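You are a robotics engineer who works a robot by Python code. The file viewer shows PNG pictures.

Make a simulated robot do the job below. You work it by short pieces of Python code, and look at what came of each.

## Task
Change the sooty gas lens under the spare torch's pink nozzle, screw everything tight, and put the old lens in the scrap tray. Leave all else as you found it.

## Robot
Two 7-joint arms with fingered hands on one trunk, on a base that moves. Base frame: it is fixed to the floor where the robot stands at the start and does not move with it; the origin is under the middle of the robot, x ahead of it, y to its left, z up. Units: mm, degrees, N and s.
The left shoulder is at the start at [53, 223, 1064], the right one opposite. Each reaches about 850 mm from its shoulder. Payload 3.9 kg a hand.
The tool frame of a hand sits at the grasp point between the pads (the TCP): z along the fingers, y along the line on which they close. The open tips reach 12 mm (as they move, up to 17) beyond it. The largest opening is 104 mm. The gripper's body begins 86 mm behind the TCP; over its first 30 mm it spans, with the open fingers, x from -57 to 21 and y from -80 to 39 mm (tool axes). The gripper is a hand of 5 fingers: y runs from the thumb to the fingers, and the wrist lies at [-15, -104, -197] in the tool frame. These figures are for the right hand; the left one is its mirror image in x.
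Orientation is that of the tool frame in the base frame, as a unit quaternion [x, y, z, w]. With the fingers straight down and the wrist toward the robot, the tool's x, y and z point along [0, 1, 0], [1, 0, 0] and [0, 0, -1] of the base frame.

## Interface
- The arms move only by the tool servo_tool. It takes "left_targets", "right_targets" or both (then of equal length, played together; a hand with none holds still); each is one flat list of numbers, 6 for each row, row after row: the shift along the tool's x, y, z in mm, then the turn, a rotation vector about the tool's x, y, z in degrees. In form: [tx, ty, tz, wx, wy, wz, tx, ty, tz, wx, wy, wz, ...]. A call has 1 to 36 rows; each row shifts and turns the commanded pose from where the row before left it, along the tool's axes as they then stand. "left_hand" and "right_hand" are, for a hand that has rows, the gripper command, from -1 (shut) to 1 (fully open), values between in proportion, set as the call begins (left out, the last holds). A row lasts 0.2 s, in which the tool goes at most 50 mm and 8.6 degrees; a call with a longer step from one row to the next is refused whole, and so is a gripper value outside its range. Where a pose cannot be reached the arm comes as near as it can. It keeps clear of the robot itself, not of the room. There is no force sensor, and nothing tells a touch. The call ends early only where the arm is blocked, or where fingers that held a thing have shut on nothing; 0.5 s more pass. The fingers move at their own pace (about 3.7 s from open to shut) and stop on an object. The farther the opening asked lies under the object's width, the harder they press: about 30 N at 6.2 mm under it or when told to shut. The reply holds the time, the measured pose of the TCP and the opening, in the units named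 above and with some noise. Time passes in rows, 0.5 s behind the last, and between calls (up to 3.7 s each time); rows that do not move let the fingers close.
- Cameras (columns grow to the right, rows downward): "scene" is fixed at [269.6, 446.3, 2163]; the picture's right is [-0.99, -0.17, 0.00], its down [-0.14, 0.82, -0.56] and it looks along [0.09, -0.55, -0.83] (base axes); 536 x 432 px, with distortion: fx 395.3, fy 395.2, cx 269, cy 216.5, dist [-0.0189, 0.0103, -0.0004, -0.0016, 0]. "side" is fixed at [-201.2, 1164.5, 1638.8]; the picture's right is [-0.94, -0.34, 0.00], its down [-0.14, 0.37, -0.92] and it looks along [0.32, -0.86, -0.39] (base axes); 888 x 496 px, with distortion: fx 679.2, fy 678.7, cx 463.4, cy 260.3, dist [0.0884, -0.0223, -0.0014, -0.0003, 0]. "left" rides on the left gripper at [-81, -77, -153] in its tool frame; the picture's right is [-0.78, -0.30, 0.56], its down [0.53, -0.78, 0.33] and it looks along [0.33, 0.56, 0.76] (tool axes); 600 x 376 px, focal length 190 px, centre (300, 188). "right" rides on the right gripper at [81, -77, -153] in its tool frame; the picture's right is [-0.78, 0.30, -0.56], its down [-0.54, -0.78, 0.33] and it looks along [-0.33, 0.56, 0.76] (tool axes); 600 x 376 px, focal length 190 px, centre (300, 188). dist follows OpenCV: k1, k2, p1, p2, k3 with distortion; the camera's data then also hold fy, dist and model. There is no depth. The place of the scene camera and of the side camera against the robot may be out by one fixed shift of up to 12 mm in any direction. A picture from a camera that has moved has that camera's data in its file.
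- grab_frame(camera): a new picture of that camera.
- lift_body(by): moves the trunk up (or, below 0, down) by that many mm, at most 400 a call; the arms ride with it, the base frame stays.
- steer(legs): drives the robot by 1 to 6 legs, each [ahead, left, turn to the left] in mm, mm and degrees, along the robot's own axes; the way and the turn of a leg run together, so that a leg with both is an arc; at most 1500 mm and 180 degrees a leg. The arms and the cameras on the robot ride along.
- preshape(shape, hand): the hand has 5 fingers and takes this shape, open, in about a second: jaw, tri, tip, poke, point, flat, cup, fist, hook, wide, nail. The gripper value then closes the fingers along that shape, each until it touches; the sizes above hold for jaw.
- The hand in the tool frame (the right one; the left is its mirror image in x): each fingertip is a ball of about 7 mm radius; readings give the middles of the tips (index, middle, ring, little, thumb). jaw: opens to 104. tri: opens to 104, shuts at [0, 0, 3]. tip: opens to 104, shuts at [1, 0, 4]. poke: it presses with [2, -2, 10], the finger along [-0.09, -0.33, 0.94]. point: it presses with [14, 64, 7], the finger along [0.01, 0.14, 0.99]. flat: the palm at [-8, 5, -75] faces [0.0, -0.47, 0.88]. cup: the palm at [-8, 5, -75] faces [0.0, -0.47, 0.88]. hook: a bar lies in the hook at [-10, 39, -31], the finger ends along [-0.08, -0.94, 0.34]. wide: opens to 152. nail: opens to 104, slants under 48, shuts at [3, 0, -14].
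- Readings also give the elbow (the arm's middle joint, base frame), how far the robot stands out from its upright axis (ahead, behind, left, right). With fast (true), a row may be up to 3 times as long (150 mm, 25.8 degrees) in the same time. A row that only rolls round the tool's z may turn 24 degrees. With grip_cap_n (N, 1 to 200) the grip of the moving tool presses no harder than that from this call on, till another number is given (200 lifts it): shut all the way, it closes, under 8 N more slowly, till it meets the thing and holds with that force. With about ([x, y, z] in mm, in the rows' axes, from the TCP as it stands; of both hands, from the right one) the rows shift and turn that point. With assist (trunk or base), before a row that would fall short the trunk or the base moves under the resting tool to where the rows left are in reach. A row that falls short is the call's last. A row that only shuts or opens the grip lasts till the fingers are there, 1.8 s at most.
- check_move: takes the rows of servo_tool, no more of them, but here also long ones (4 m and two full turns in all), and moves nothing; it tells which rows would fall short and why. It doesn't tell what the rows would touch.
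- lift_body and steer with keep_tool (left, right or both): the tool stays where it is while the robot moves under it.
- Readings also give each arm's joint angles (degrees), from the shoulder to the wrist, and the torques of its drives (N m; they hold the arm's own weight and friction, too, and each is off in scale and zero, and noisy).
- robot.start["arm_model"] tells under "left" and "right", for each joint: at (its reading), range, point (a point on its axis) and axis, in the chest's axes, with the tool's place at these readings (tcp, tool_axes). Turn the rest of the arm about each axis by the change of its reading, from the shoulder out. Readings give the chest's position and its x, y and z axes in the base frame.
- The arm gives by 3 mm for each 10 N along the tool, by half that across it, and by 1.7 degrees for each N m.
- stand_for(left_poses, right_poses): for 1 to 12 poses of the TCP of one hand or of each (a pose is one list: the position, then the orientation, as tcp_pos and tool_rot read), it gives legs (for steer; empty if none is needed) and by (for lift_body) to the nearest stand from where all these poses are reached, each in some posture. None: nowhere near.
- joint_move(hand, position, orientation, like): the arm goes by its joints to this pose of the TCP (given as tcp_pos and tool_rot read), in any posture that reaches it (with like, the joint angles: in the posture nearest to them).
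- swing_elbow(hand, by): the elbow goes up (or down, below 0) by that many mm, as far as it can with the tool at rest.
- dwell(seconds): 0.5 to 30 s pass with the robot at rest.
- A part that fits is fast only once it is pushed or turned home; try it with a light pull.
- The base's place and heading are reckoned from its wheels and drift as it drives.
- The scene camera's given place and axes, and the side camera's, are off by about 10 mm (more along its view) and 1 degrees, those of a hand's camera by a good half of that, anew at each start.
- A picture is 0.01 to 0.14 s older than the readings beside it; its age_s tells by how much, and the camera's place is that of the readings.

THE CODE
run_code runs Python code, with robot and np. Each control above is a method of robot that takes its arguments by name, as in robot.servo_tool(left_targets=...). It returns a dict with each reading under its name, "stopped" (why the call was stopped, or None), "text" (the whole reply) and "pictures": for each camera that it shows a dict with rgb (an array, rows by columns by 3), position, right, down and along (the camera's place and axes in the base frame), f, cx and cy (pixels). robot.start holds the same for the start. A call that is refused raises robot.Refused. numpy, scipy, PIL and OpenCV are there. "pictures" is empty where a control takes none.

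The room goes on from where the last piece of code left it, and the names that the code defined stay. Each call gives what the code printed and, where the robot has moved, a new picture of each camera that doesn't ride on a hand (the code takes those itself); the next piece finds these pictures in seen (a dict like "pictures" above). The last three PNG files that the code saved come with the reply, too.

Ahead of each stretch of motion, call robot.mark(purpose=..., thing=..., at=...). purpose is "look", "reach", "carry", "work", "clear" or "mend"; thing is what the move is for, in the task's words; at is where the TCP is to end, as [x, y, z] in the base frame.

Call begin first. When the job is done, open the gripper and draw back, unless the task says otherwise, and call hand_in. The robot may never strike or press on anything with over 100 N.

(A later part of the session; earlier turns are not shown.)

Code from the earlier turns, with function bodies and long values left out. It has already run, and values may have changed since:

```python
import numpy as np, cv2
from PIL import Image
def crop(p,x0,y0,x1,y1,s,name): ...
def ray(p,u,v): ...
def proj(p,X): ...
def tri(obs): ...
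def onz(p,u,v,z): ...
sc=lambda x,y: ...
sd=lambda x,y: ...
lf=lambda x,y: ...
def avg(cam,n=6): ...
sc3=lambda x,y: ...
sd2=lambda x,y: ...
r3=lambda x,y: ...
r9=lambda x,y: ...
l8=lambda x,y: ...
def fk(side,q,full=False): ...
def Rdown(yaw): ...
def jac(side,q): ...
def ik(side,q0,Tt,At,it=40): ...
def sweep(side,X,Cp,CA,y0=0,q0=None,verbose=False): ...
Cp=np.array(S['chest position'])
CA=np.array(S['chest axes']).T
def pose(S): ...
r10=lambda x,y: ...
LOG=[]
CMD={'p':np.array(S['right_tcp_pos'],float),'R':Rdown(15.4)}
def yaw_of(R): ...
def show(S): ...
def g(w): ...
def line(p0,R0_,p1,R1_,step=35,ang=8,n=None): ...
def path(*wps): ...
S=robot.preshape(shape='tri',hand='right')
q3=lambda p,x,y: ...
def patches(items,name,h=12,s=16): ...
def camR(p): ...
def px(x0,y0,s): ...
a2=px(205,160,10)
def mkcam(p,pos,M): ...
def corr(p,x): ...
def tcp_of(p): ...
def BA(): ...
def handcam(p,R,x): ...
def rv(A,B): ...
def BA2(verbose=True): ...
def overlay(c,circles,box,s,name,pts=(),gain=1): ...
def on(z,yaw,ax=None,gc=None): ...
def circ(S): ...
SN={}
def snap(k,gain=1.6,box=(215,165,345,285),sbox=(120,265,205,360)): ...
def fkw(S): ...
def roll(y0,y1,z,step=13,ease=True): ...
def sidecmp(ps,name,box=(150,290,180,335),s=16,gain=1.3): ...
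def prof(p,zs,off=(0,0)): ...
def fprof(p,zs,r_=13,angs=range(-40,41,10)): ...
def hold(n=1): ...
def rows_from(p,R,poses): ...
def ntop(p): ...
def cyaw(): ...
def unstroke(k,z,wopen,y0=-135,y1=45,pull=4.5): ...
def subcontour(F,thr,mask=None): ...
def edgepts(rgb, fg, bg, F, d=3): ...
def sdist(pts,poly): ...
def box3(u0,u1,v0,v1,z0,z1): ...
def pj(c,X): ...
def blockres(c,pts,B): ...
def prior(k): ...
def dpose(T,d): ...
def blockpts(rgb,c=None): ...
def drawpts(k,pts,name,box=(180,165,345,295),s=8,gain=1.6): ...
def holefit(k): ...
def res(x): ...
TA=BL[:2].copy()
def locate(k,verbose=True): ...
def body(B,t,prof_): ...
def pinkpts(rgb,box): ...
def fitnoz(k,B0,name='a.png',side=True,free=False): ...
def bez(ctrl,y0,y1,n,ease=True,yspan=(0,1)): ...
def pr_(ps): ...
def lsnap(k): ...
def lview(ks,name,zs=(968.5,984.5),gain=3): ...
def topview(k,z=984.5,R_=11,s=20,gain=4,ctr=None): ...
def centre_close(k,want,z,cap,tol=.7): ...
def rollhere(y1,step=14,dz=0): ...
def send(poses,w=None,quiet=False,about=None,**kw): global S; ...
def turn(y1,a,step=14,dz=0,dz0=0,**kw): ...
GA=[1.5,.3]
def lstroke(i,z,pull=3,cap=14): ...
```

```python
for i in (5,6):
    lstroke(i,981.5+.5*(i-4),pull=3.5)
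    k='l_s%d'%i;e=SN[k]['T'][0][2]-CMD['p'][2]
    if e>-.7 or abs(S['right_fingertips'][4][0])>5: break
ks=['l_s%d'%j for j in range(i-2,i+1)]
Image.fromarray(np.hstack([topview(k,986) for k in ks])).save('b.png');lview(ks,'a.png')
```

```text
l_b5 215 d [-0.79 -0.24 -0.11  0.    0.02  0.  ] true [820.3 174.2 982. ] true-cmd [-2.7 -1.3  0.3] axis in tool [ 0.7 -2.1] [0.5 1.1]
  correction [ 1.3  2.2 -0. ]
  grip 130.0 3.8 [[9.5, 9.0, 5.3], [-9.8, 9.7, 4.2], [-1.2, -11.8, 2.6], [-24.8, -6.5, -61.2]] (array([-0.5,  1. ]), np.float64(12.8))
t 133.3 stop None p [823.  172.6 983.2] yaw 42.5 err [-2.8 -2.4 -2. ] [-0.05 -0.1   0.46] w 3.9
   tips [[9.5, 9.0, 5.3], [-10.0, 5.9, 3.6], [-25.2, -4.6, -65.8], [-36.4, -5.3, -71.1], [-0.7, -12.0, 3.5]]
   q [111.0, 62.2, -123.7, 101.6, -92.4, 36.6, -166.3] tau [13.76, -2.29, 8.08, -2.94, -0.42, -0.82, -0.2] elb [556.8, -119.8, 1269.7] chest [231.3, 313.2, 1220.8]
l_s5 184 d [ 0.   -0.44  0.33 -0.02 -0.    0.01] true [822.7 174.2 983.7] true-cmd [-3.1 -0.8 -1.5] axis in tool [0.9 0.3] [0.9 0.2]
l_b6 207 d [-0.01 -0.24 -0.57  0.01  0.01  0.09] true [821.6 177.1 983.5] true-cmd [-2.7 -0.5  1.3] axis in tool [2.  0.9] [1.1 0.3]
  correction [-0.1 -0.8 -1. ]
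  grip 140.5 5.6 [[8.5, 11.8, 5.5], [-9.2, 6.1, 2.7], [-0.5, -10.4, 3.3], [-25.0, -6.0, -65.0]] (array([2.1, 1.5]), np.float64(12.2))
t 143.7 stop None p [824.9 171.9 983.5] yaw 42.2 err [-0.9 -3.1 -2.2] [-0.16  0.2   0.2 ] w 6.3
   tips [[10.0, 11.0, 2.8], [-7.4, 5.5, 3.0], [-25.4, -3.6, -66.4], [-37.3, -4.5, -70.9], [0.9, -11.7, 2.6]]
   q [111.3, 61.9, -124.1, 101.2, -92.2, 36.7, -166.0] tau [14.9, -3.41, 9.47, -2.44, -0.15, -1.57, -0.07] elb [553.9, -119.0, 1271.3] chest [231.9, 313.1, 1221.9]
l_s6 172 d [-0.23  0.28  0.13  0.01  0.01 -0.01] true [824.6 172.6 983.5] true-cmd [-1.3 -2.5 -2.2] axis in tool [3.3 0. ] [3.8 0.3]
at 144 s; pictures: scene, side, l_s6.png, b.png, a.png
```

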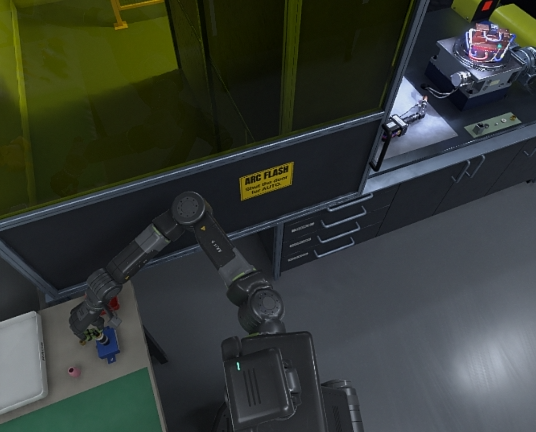

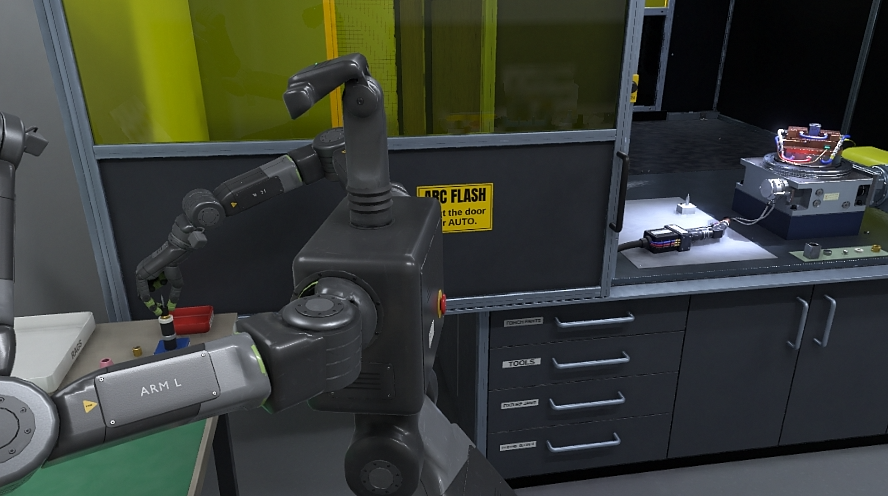

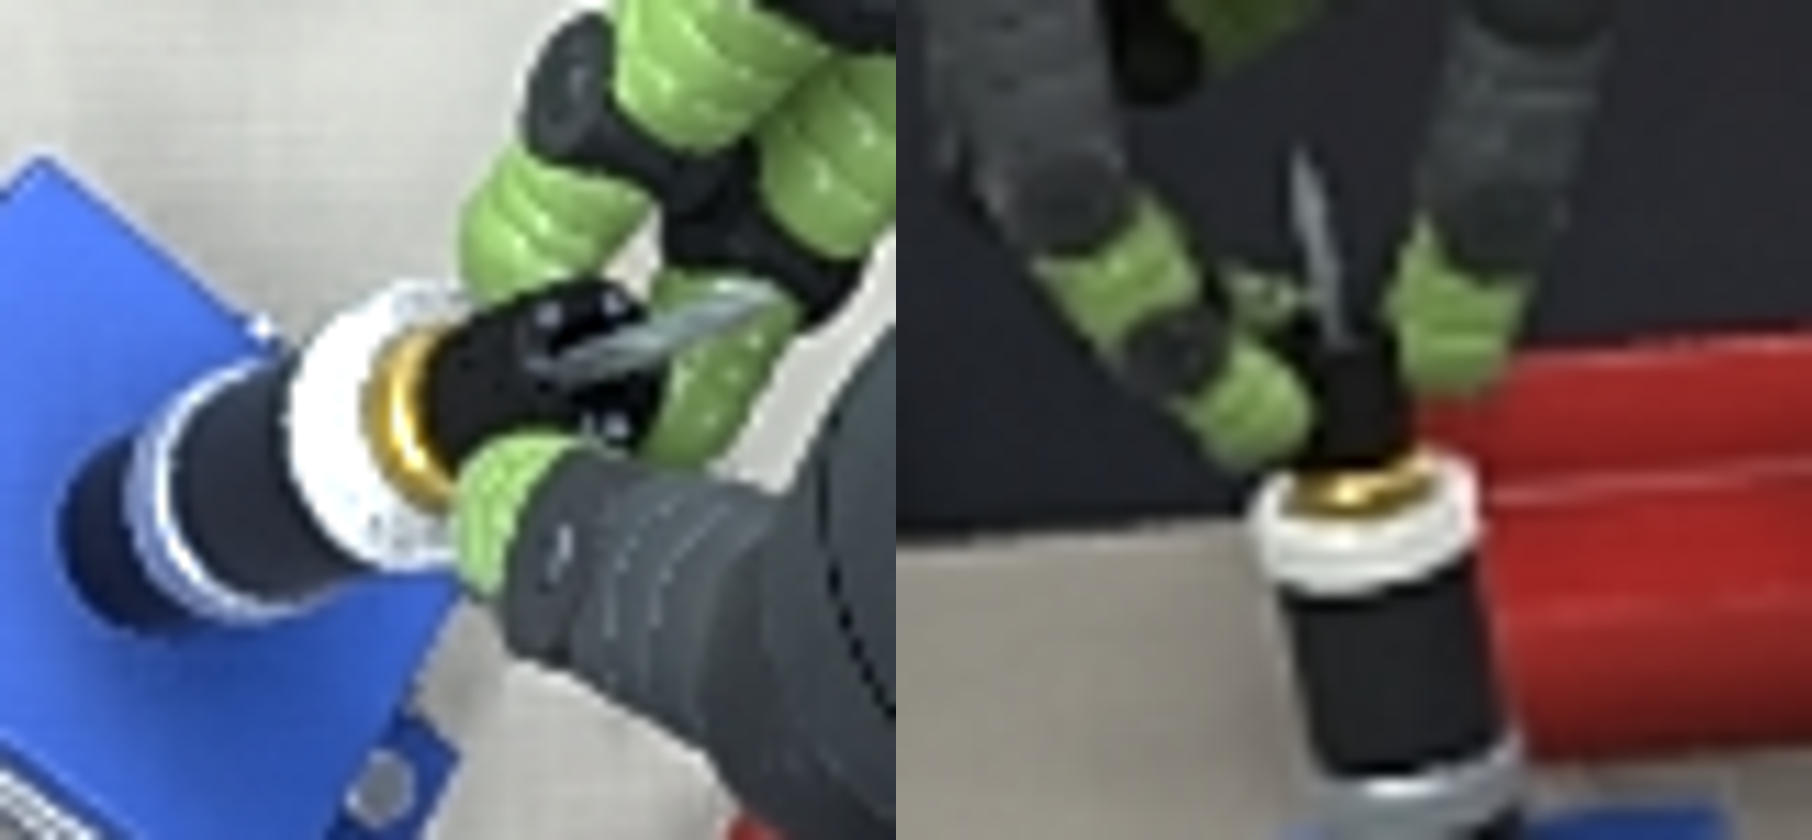

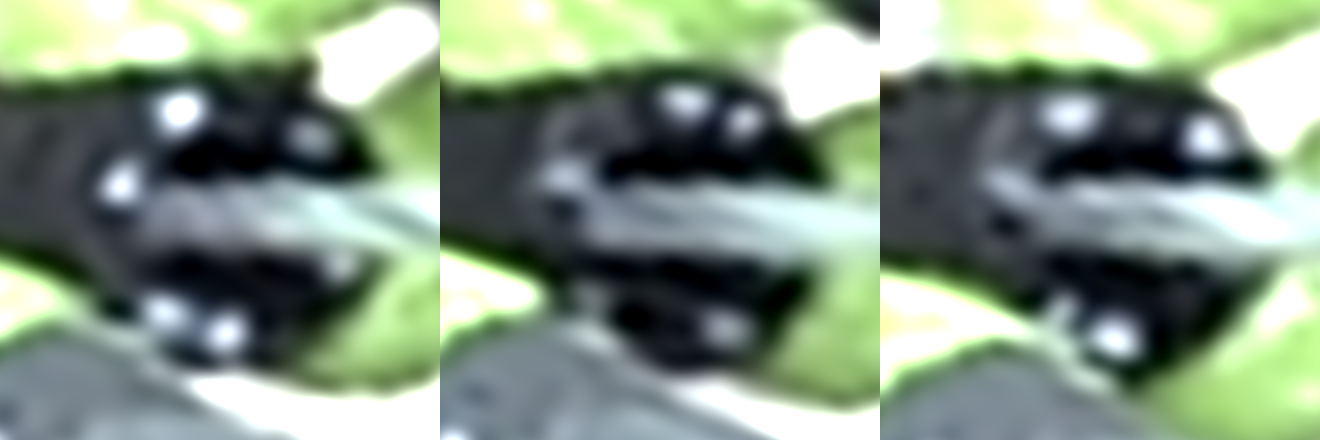

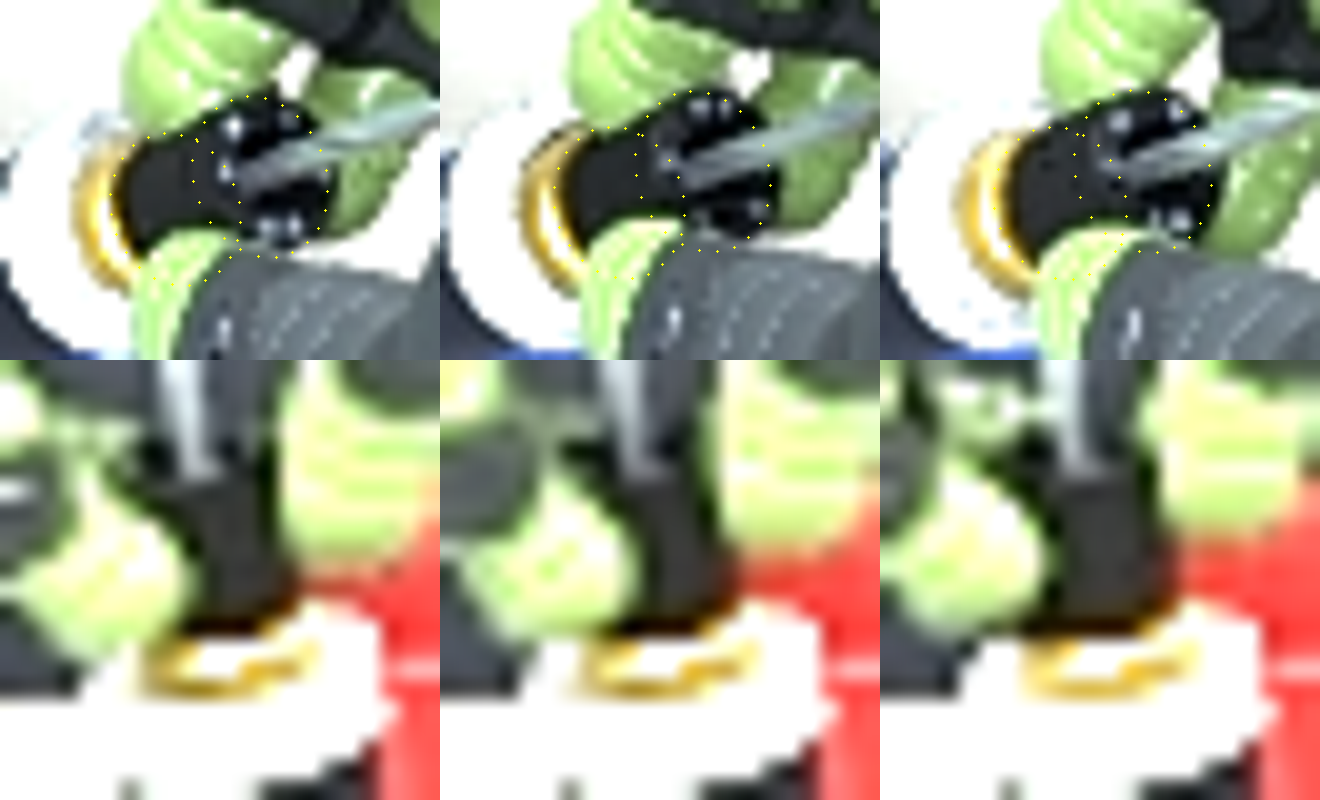

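```python
ACMD=np.array([824.4,175.9])
def lstroke(i,z,pull=3.5,cap=14):
    send(hold(),w=27,quiet=True);assert S['right_gripper_width']>21 and not S['stopped']
    turn(-138,GA,20,dz0=np.r_[ACMD,z-.8]-CMD['p']-CMD['R']@np.r_[GA,0],quiet=True);assert not S['stopped']
    centre_close('l_b%d'%i,GA,z,cap,tol=1.7);assert not S['stopped']
    assert abs(S['right_fingertips'][4][0])<5
    turn(42,GA,15,dz=pull);lsnap('l_s%d'%i)
for i in (7,8):
    lstroke(i,981.3+.4*(i-4))
    k='l_s%d'%i;e=SN[k]['T'][0][2]-CMD['p'][2]
    if e>-.7 or abs(S['right_fingertips'][4][0])>5: break
ks=['l_s%d'%j for j in range(i-2,i+1)]
Image.fromarray(np.hstack([topview(k,987) for k in ks])).save('b.png');lview(ks,'a.png')
```

```text
l_b7 195 d [-0.54 -0.05 -0.07  0.01  0.02  0.02] true [821.5 177.  981.9] true-cmd [-2.2 -0.2  0.2] axis in tool [2.  0.6] [-0.1 -0. ]
  correction [ 0.1 -0.6  0.6]
  grip 150.7 7.9 [[9.0, 11.1, 4.6], [-8.9, 8.4, 3.5], [-0.7, -11.9, 3.3], [-24.5, -6.7, -61.2]] (array([1.4, 0.8]), np.float64(12.8))
t 154.0 stop None p [823.1 173.5 984.2] yaw 42.2 err [-2.1 -1.1 -1. ] [-0.1   0.05  0.2 ] w 5.7
   tips [[9.0, 11.1, 4.6], [-9.1, 8.0, 3.2], [-25.3, -4.9, -66.5], [-36.9, -4.6, -70.4], [-0.7, -11.9, 3.3]]
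   q [108.1, 62.5, -120.5, 101.2, -93.8, 37.8, -165.9] tau [15.62, -1.75, 9.47, -3.49, -0.7, -1.51, -0.12] elb [559.2, -119.5, 1264.2] chest [229.8, 312.7, 1226.1]
l_s7 187 d [ 0.1  -0.21  0.04 -0.02 -0.01  0.02] true [823.1 173.4 984. ] true-cmd [-2.1 -1.1 -1.2] axis in tool [1.7 0.5] [1.5 0.7]
l_b8 201 d [-0.44 -0.35 -0.7  -0.    0.02  0.04] true [822.3 176.2 983.1] true-cmd [-1.3 -1.   1. ] axis in tool [0.9 0.8] [ 2.6 -0.2]
  correction [-0.8  0.2 -0.2]
  grip 161.2 4.8 [[9.9, 11.2, 4.7], [-8.3, 8.5, 4.6], [-0.8, -12.9, 3.5], [-25.2, -4.6, -64.8]] (array([2.2, 0.2]), np.float64(13.4))
t 164.3 stop None p [823.3 172.3 986.8] yaw 42.4 err [-1.9 -2.3  1.2] [-0.01  0.26  0.35] w 5.4
   tips [[9.9, 9.8, 3.7], [-9.1, 8.3, 3.0], [-24.8, -4.8, -66.7], [-37.0, -6.1, -71.0], [-0.5, -11.2, 3.2]]
   q [110.4, 62.3, -122.7, 101.3, -92.1, 37.3, -166.4] tau [12.37, -2.66, 7.68, -1.88, -0.23, -0.74, -0.14] elb [558.0, -121.4, 1270.3] chest [230.7, 312.8, 1222.0]
l_s8 176 d [-0.05  0.34  0.03  0.01  0.    0.  ] true [823.2 173.4 986. ] true-cmd [-2.  -1.2  0.4] axis in tool [1.8 0.5] [1.  1.1]
at 164 s; pictures: scene, side, l_s8.png, b.png, a.png
```

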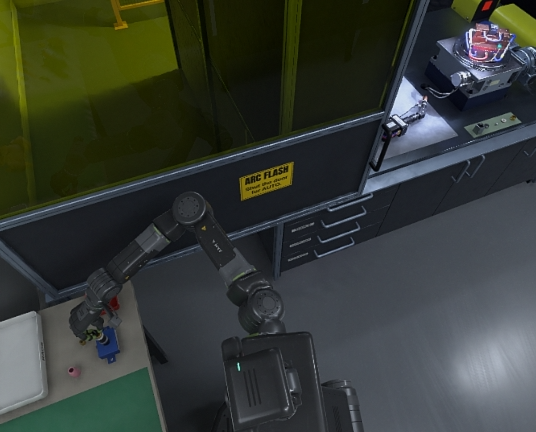

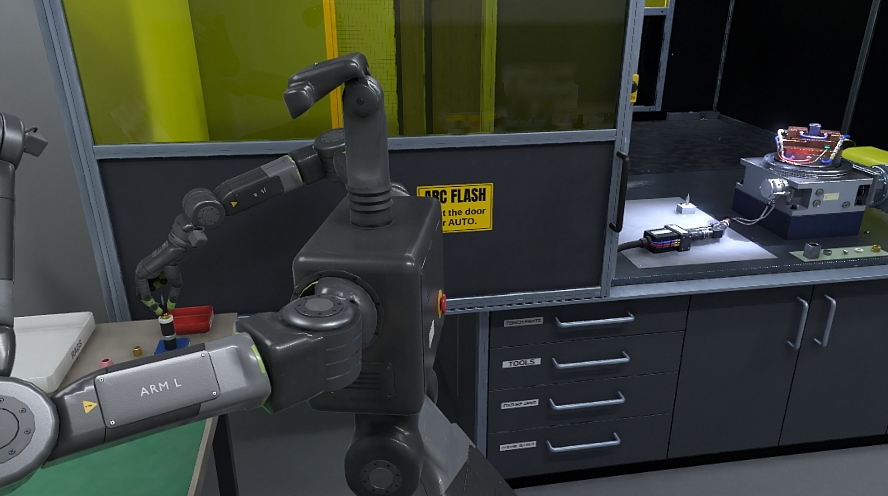

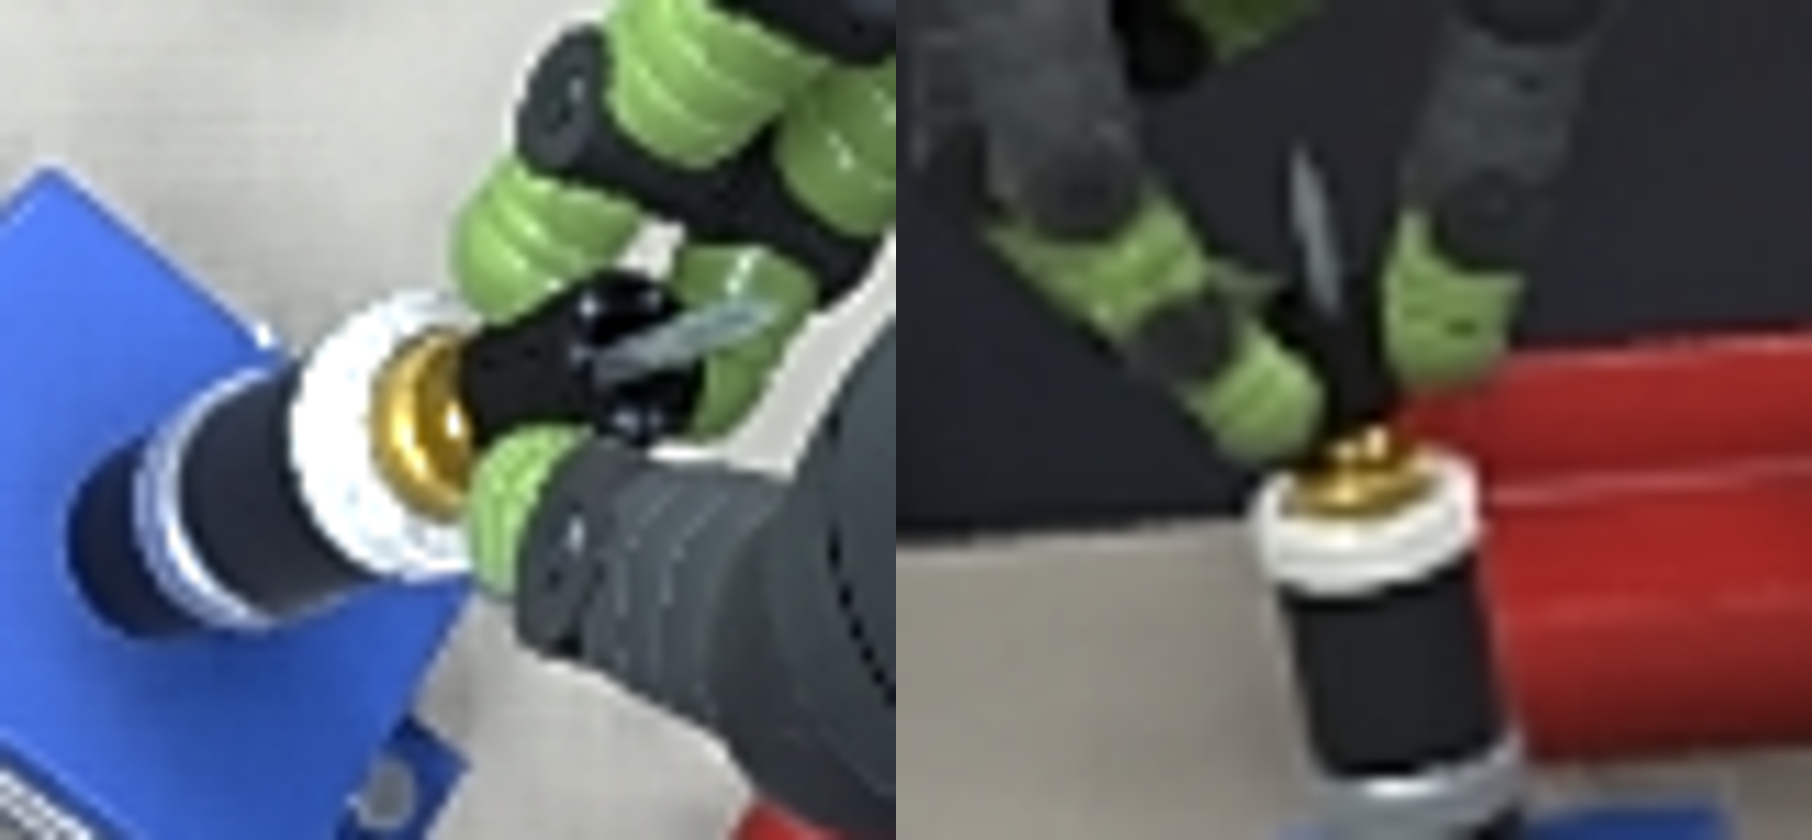

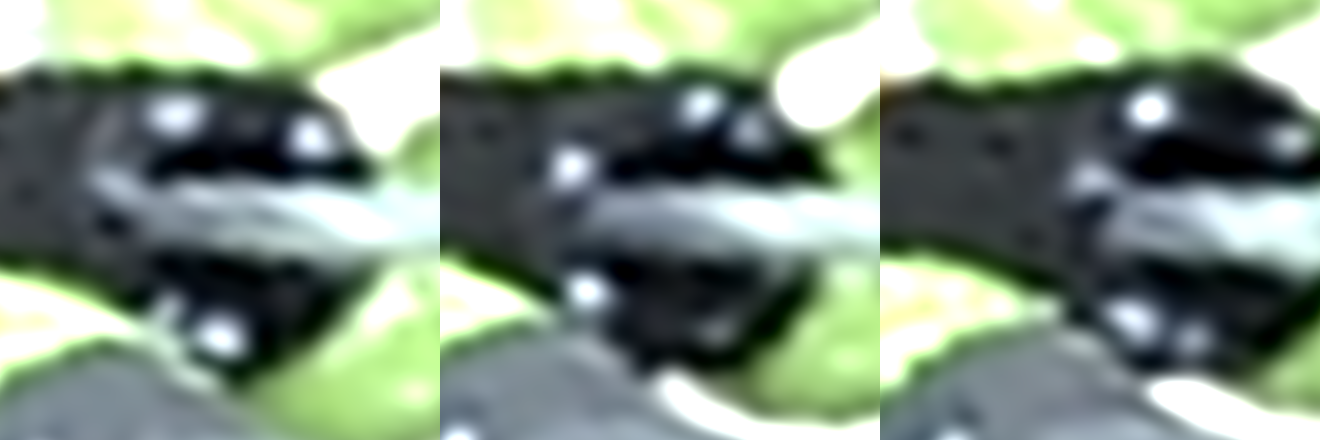

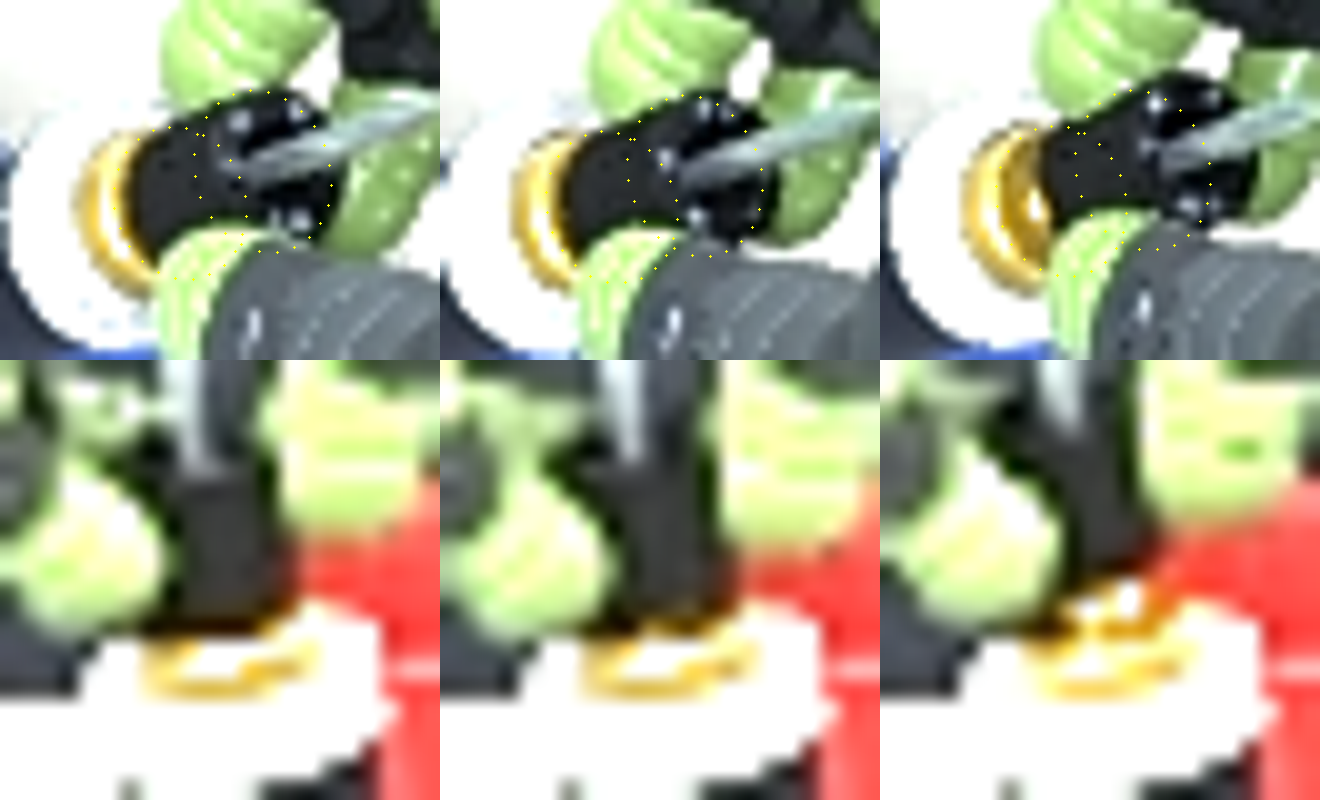

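```python
c3=SN['R3']['cam'];locate('R2');c2=SN['R2']['cam']
print(tri([q3(c3,569,586),(c2,*a2(553,268))]),tri([q3(c3,717,513),(c2,*a2(812,522))]),tri([q3(c3,477,446),(c2,*a2(735,80))]))
cor=np.array([onz(*q3(c3,x,y),883) for x,y in ((477,446),(640,402),(717,513),(569,586))]);print(cor);TRAY=cor.mean(0)[:2];print(TRAY)
robot.mark(purpose='carry',thing='old lens',at=[float(TRAY[0]),float(TRAY[1]),877])
p0=CMD['p'].copy()
send([(p0+[0,0,d],CMD['R']) for d in (3,8,15,24,35,47,58)]);snap('l_up',box=(235,190,325,265),sbox=(130,265,195,335),gain=2);locate('l_up')
overlay(SN['l_up']['cam'],[([*TA,963],9),([*TA,968.5],9),([*TA,968.5],4),([*TA,976],4)],(245,205,305,250),22,'a.png',gain=1.5,pts=[[*TA,1015]])
```

```text
R2 173 d [ 0.37  0.01  0.18 -0.   -0.03  0.  ] true [ 807.4  213.8 1141.9] true-cmd [-0.6 -1.2  1.9] axis in tool [-16.8  38. ] [ 2.3 -0.2]
(array([912.6, 104.9, 889.4]), [1.1, 1.1]) (array([834.5,  52. , 882.6]), [2.5, 2.5]) (array([956.1,  31.2, 885.3]), [1.5, 1.5])
[[955.6  28.3 883. ]
 [878.4 -19.7 883. ]
 [833.3  49.6 883. ]
 [911.5 101.8 883. ]]
[894.7  40. ]
t 166.8 stop None p [ 824.   172.8 1044.3] yaw 42.1 err [-1.2 -1.8  0.7] [-0.01  0.26  0.1 ] w 4.4
   tips [[10.0, 9.2, 5.8], [-8.5, 9.1, 4.3], [-24.8, -4.8, -66.7], [-37.0, -6.1, -71.0], [-0.5, -11.2, 3.2]]
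   q [115.4, 63.4, -118.7, 101.7, -87.2, 45.4, -168.7] tau [12.02, -4.25, 7.33, -1.32, -0.15, -0.66, -0.04] elb [549.6, -129.5, 1281.4] chest [230.8, 312.9, 1222.0]
l_up 149 d [-0.11  0.45 -0.43  0.02 -0.    0.  ] true [ 823.   173.4 1043. ] true-cmd [-2.2 -1.2 -0.6] axis in tool [1.7 0.7] [0.8 1. ]
at 167 s; pictures: scene, side, l_up.png, a.png
```

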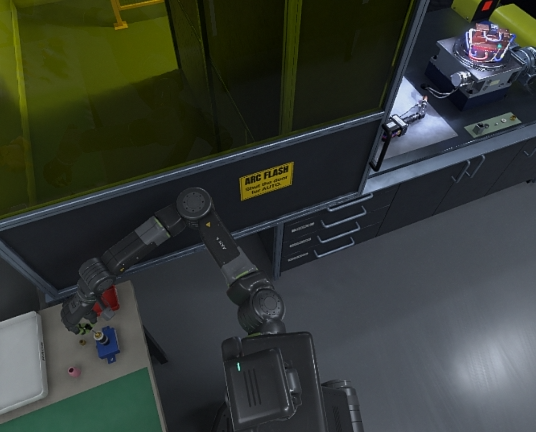

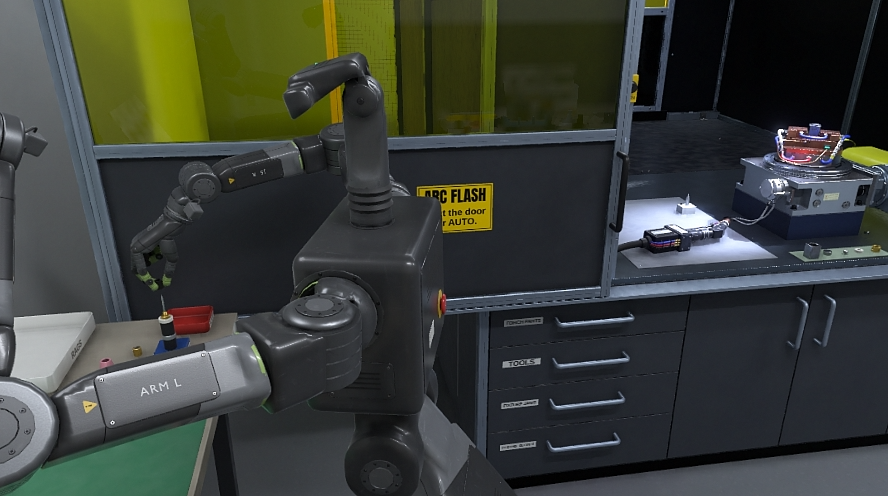

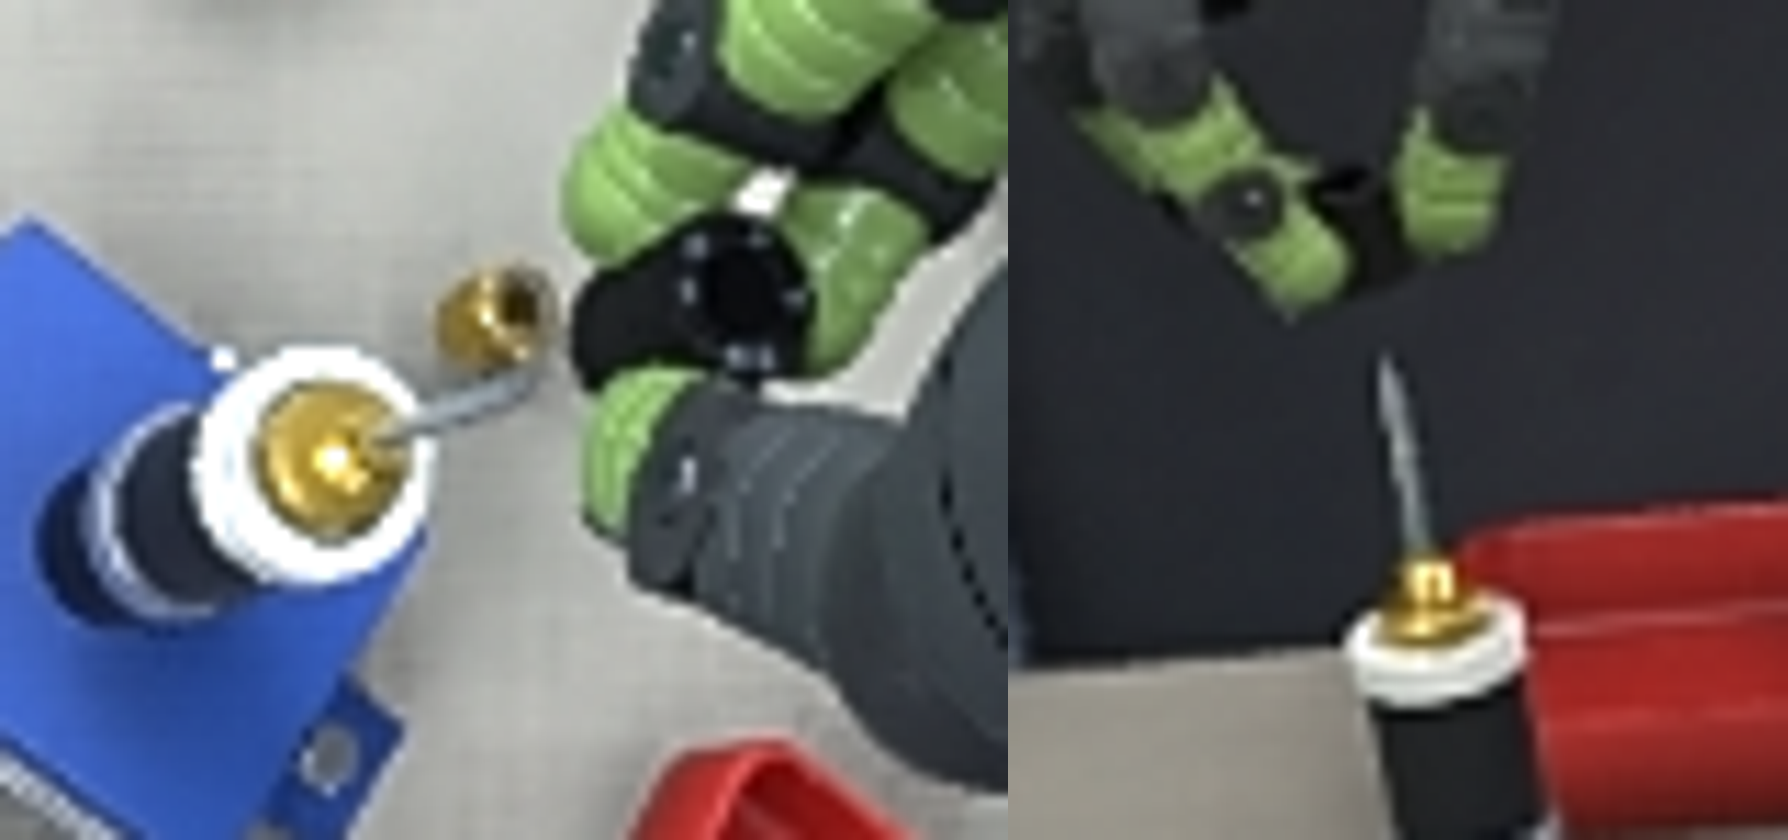

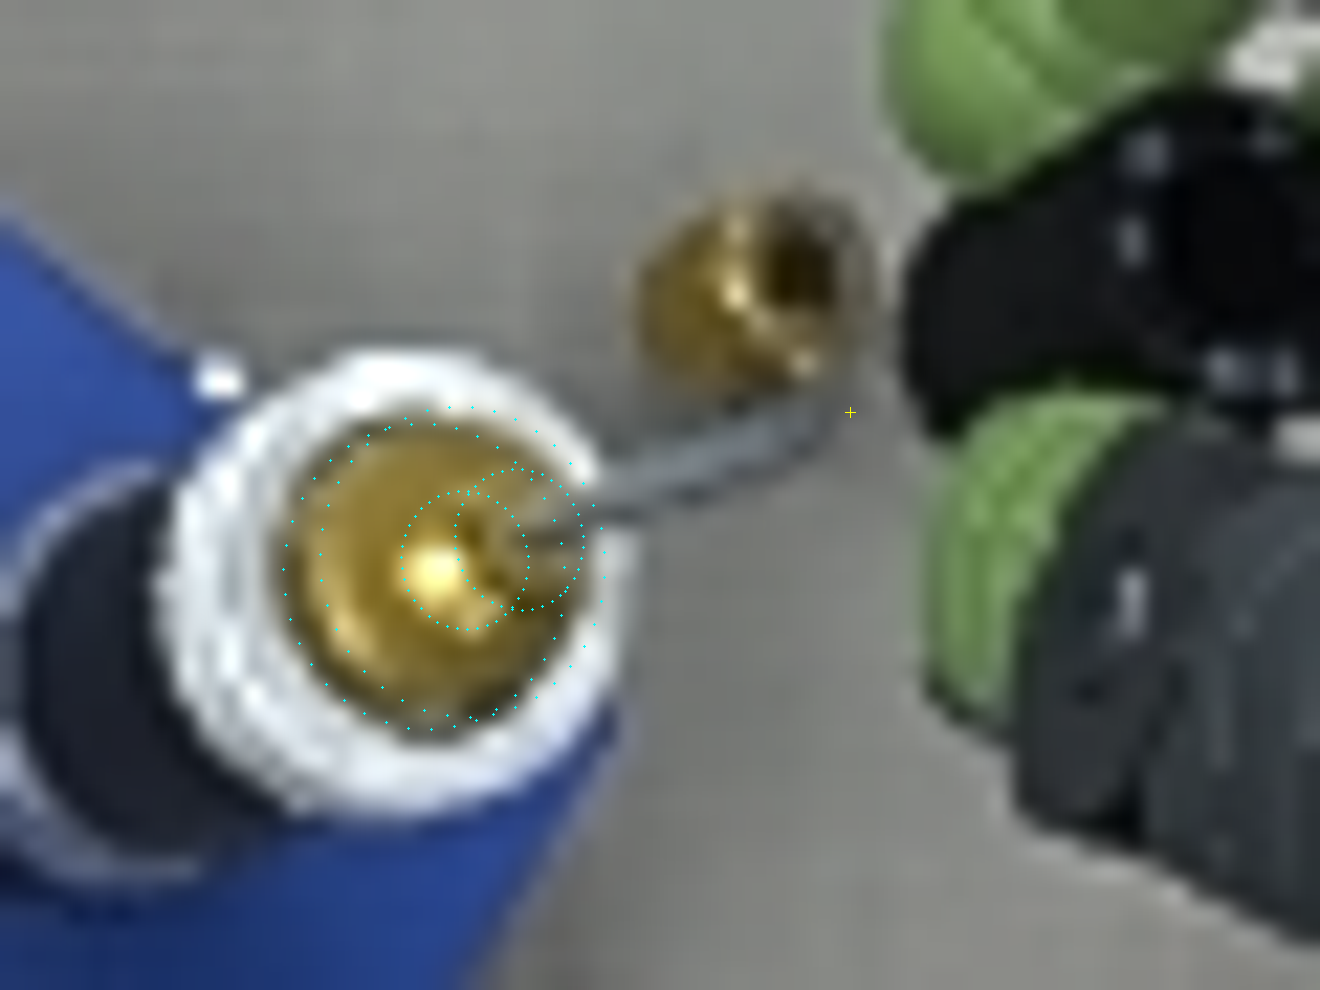

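```python
CAPS=[([-15,-55,-133],[-15,-104,-197],44),([-15,-70,-153],[81,-77,-153],22),([81,-77,-153],[88,-88,-168],30),
      ([-40,25,-85],[-40,-35,-115],20),([5,25,-85],[5,-35,-115],20),([-42,25,-80],[-40,20,-45],12),([-37,20,-45],[-37,-8,-58],10),
      ([0,-50,-85],[0,-22,3],15),([9,45,-40],[9,22,3],10),([-9,45,-40],[-9,22,3],10),([9,45,-40],[9,30,-85],12),([-9,45,-40],[-9,30,-85],12)]
TOR=np.array([[*TA,z] for z in np.arange(890,1016,5.)]);TORR=np.where(TOR[:,2]<970,14.5,np.where(TOR[:,2]<990,8,2))
def segd(X,a,b):
    a=np.array(a,float);b=np.array(b,float);t=np.clip((X-a)@(b-a)/((b-a)@(b-a)),0,1);return np.linalg.norm(X-a-t[:,None]*(b-a),axis=1)
VV=np.array([-np.sin(np.radians(32)),np.cos(np.radians(32)),0]);UU=np.array([VV[1],-VV[0],0])
def clear(ps):
    out=[]
    for p,R in ps:
        X=(TOR-p)@R;d=min((segd(X,a,b)-r_-TORR).min() for a,b,r_ in CAPS)
        w=min((p+R@np.array(e))@VV-r_+550 for a,b,r_ in CAPS for e in (a,b));out.append((int(d),int(w)))
    print('clear(torch,door)',out)
ps=bez([CMD['p'],[*TRAY,1055],[*TRAY,1020],[*TRAY,905]],42,-60,12)+[on(886,-60,TRAY),on(875.5,-60,TRAY)]
pr_(ps);clear(ps);print(robot.check_move(right_targets=rows_from(CMD['p'],CMD['R'],ps))['text'])
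q=np.array(S['right_joint angles']);el=[]
for p,R in ps:
    q,ok,pts=ik('right',q,CA.T@(p-Cp),CA.T@R);el.append(int((Cp+CA@pts[3])@VV+550-55))
print('elbow',el)
```

```text
[([835, 155, 1045], 34), ([847, 132, 1046], 25), ([860, 108, 1045], 16), ([870, 87, 1041], 8), ([879, 70, 1033], 0), ([886, 57, 1022], -9), ([890, 48, 1006], -18), ([893, 44, 987], -26), ([894, 41, 965], -34), ([895, 40, 943], -43), ([895, 40, 922], -52), ([895, 40, 905], -60), ([895, 40, 886], -60), ([895, 40, 876], -60)]
clear(torch,door) [(25, 176), (42, 149), (62, 120), (80, 95), (94, 75), (103, 62), (104, 54), (100, 51), (87, 52), (78, 52), (63, 52), (48, 52), (36, 52), (30, 52)]
every row is in reach
right fingertips at the last pose, as now bent (base frame): [[907.0, 36.0, 872.0], [890.0, 27.0, 873.0], [869.0, 31.0, 943.0], [858.0, 26.0, 948.0], [887.0, 48.0, 874.0]]
elbow [96, 95, 95, 95, 95, 97, 99, 103, 108, 115, 123, 132, 134, 136]
at 167 s; pictures: scene, side
```

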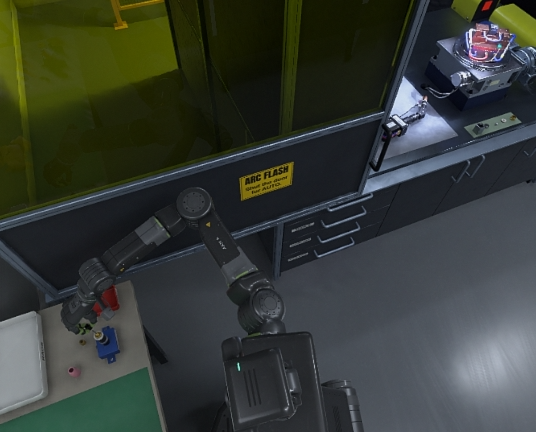

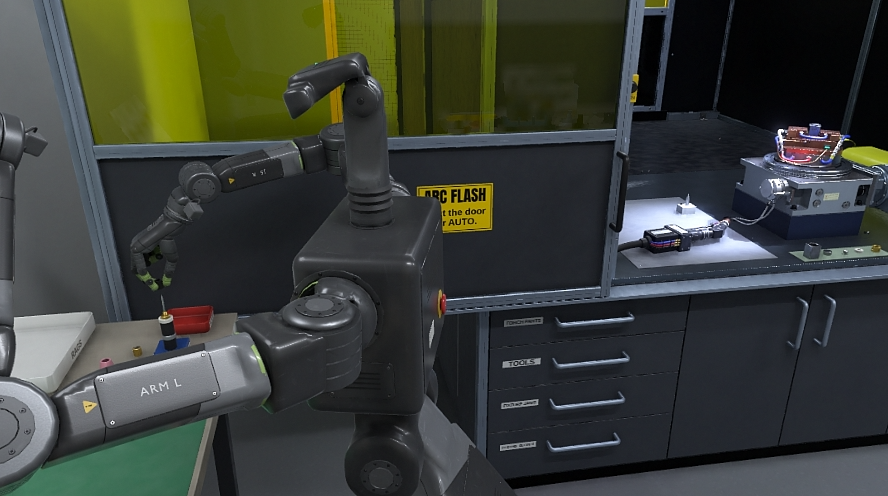

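```python
robot.mark(purpose='carry',thing='old lens',at=[float(TRAY[0]),float(TRAY[1]),875.5])
send(ps);snap('l_tray',box=(190,130,400,320),sbox=(100,230,240,360),gain=2)
```

```text
t 170.0 stop None p [891.5  37.7 876.5] yaw -60.0 err [-3.2 -2.3  1. ] [0.05 0.25 0.02] w 4.9
   tips [[10.1, 9.9, 4.3], [-8.5, 9.1, 4.3], [-24.8, -4.8, -66.7], [-37.0, -6.1, -71.0], [-0.6, -11.1, 3.3]]
   q [93.5, 45.7, -123.3, 76.1, -117.1, 73.6, -62.3] tau [15.91, -0.66, 4.74, -1.68, -0.71, 0.43, -0.08] elb [617.6, -43.2, 1220.1] chest [232.3, 312.2, 1221.6]
at 170 s; pictures: scene, side, l_tray.png
```

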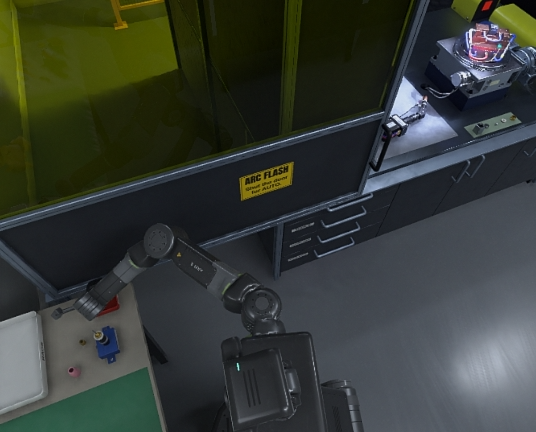

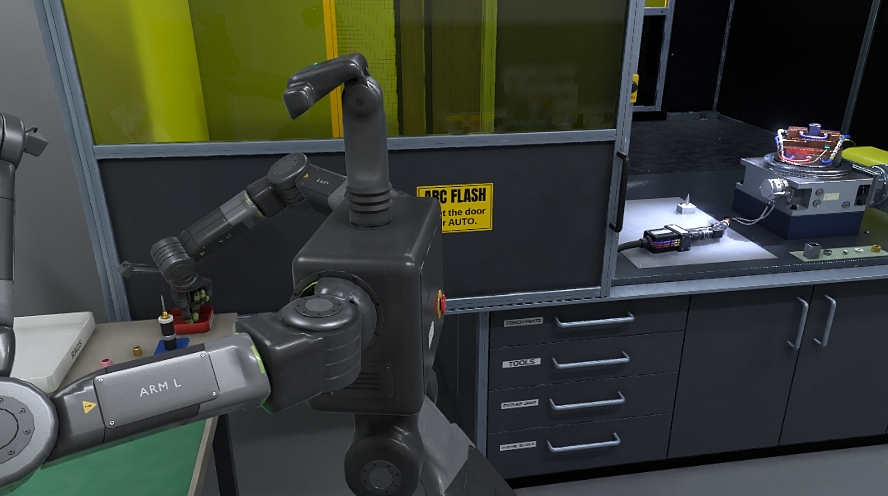

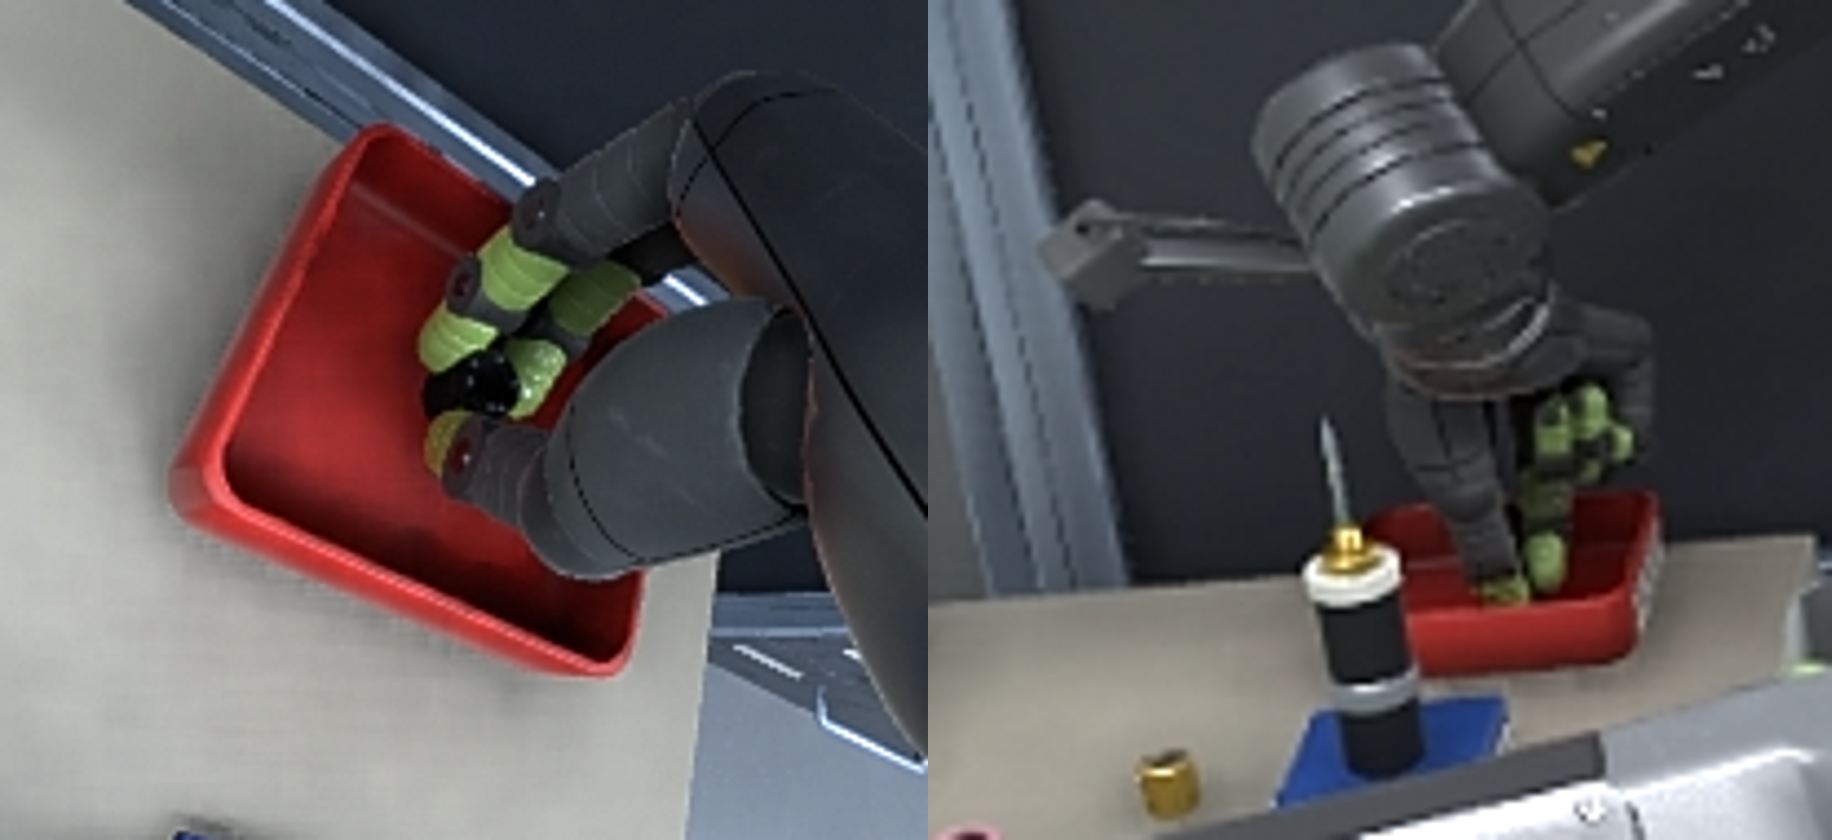

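```python
robot.mark(purpose='clear',thing='old lens',at=[float(TRAY[0]),float(TRAY[1]),874.5])
send([on(874.5,-60,TRAY)]*3,w=28);snap('l_tray2',box=(190,130,400,320),sbox=(100,230,240,360),gain=2)
NL=np.array([905.6,184.9])
Image.fromarray(np.hstack([cv2.circle(topview(k,875.5,14,15,2,NL).copy(),(210,210),120,(0,255,255),1) for k in ('R4','l_b3','l_b7','l_up')])).save('a.png')
ps2=[on(888,-60,TRAY)]+bez([[*TRAY,888],[*TRAY,945],[975,120,950],[*(NL+[8,2]),935],[*(NL+[2,1]),895]],-60,-62,10)
pr_(ps2);clear(ps2+[on(873,-62,NL)]);print(robot.check_move(right_targets=rows_from(CMD['p'],CMD['R'],ps2+[on(873,-62,NL)]))['text'])
for y in (-50,-62,-75,-90,-105): clear([on(873,y,NL)])
```

```text
t 171.1 stop None p [892.9  39.1 875.3] yaw -60.0 err [-1.8 -0.9  0.8] [-0.09  0.33  0.02] w 30.6
   tips [[9.6, 24.5, 2.8], [-9.6, 18.9, 3.0], [-24.7, -6.5, -61.4], [-37.1, -7.4, -66.6], [0.0, -24.4, 1.9]]
   q [93.3, 45.6, -123.3, 76.1, -117.2, 73.5, -62.2] tau [14.92, -0.7, 4.73, -2.13, -0.67, 0.42, -0.14] elb [615.5, -43.2, 1224.6] chest [232.0, 312.5, 1221.6]
[([895, 40, 888], -60), ([896, 42, 901], -60), ([903, 50, 916], -60), ([913, 66, 928], -61), ([924, 89, 936], -61), ([930, 116, 938], -61), ([930, 142, 934], -61), ([924, 164, 926], -61), ([916, 178, 916], -62), ([910, 185, 905], -62), ([908, 186, 895], -62)]
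clear(torch,door) [(37, 52), (44, 53), (49, 56), (50, 64), (47, 78), (43, 97), (40, 120), (34, 141), (25, 157), (20, 166), (17, 169), (7, 169)]
every row is in reach
right fingertips at the last pose, as now bent (base frame): [[924.0, 168.0, 871.0], [905.0, 163.0, 871.0], [879.0, 178.0, 935.0], [868.0, 173.0, 940.0], [892.0, 205.0, 872.0]]
clear(torch,door) [(4, 169)]
clear(torch,door) [(7, 169)]
clear(torch,door) [(9, 169)]
clear(torch,door) [(8, 171)]
clear(torch,door) [(3, 177)]
at 171 s; pictures: scene, side, l_tray2.png, a.png
```

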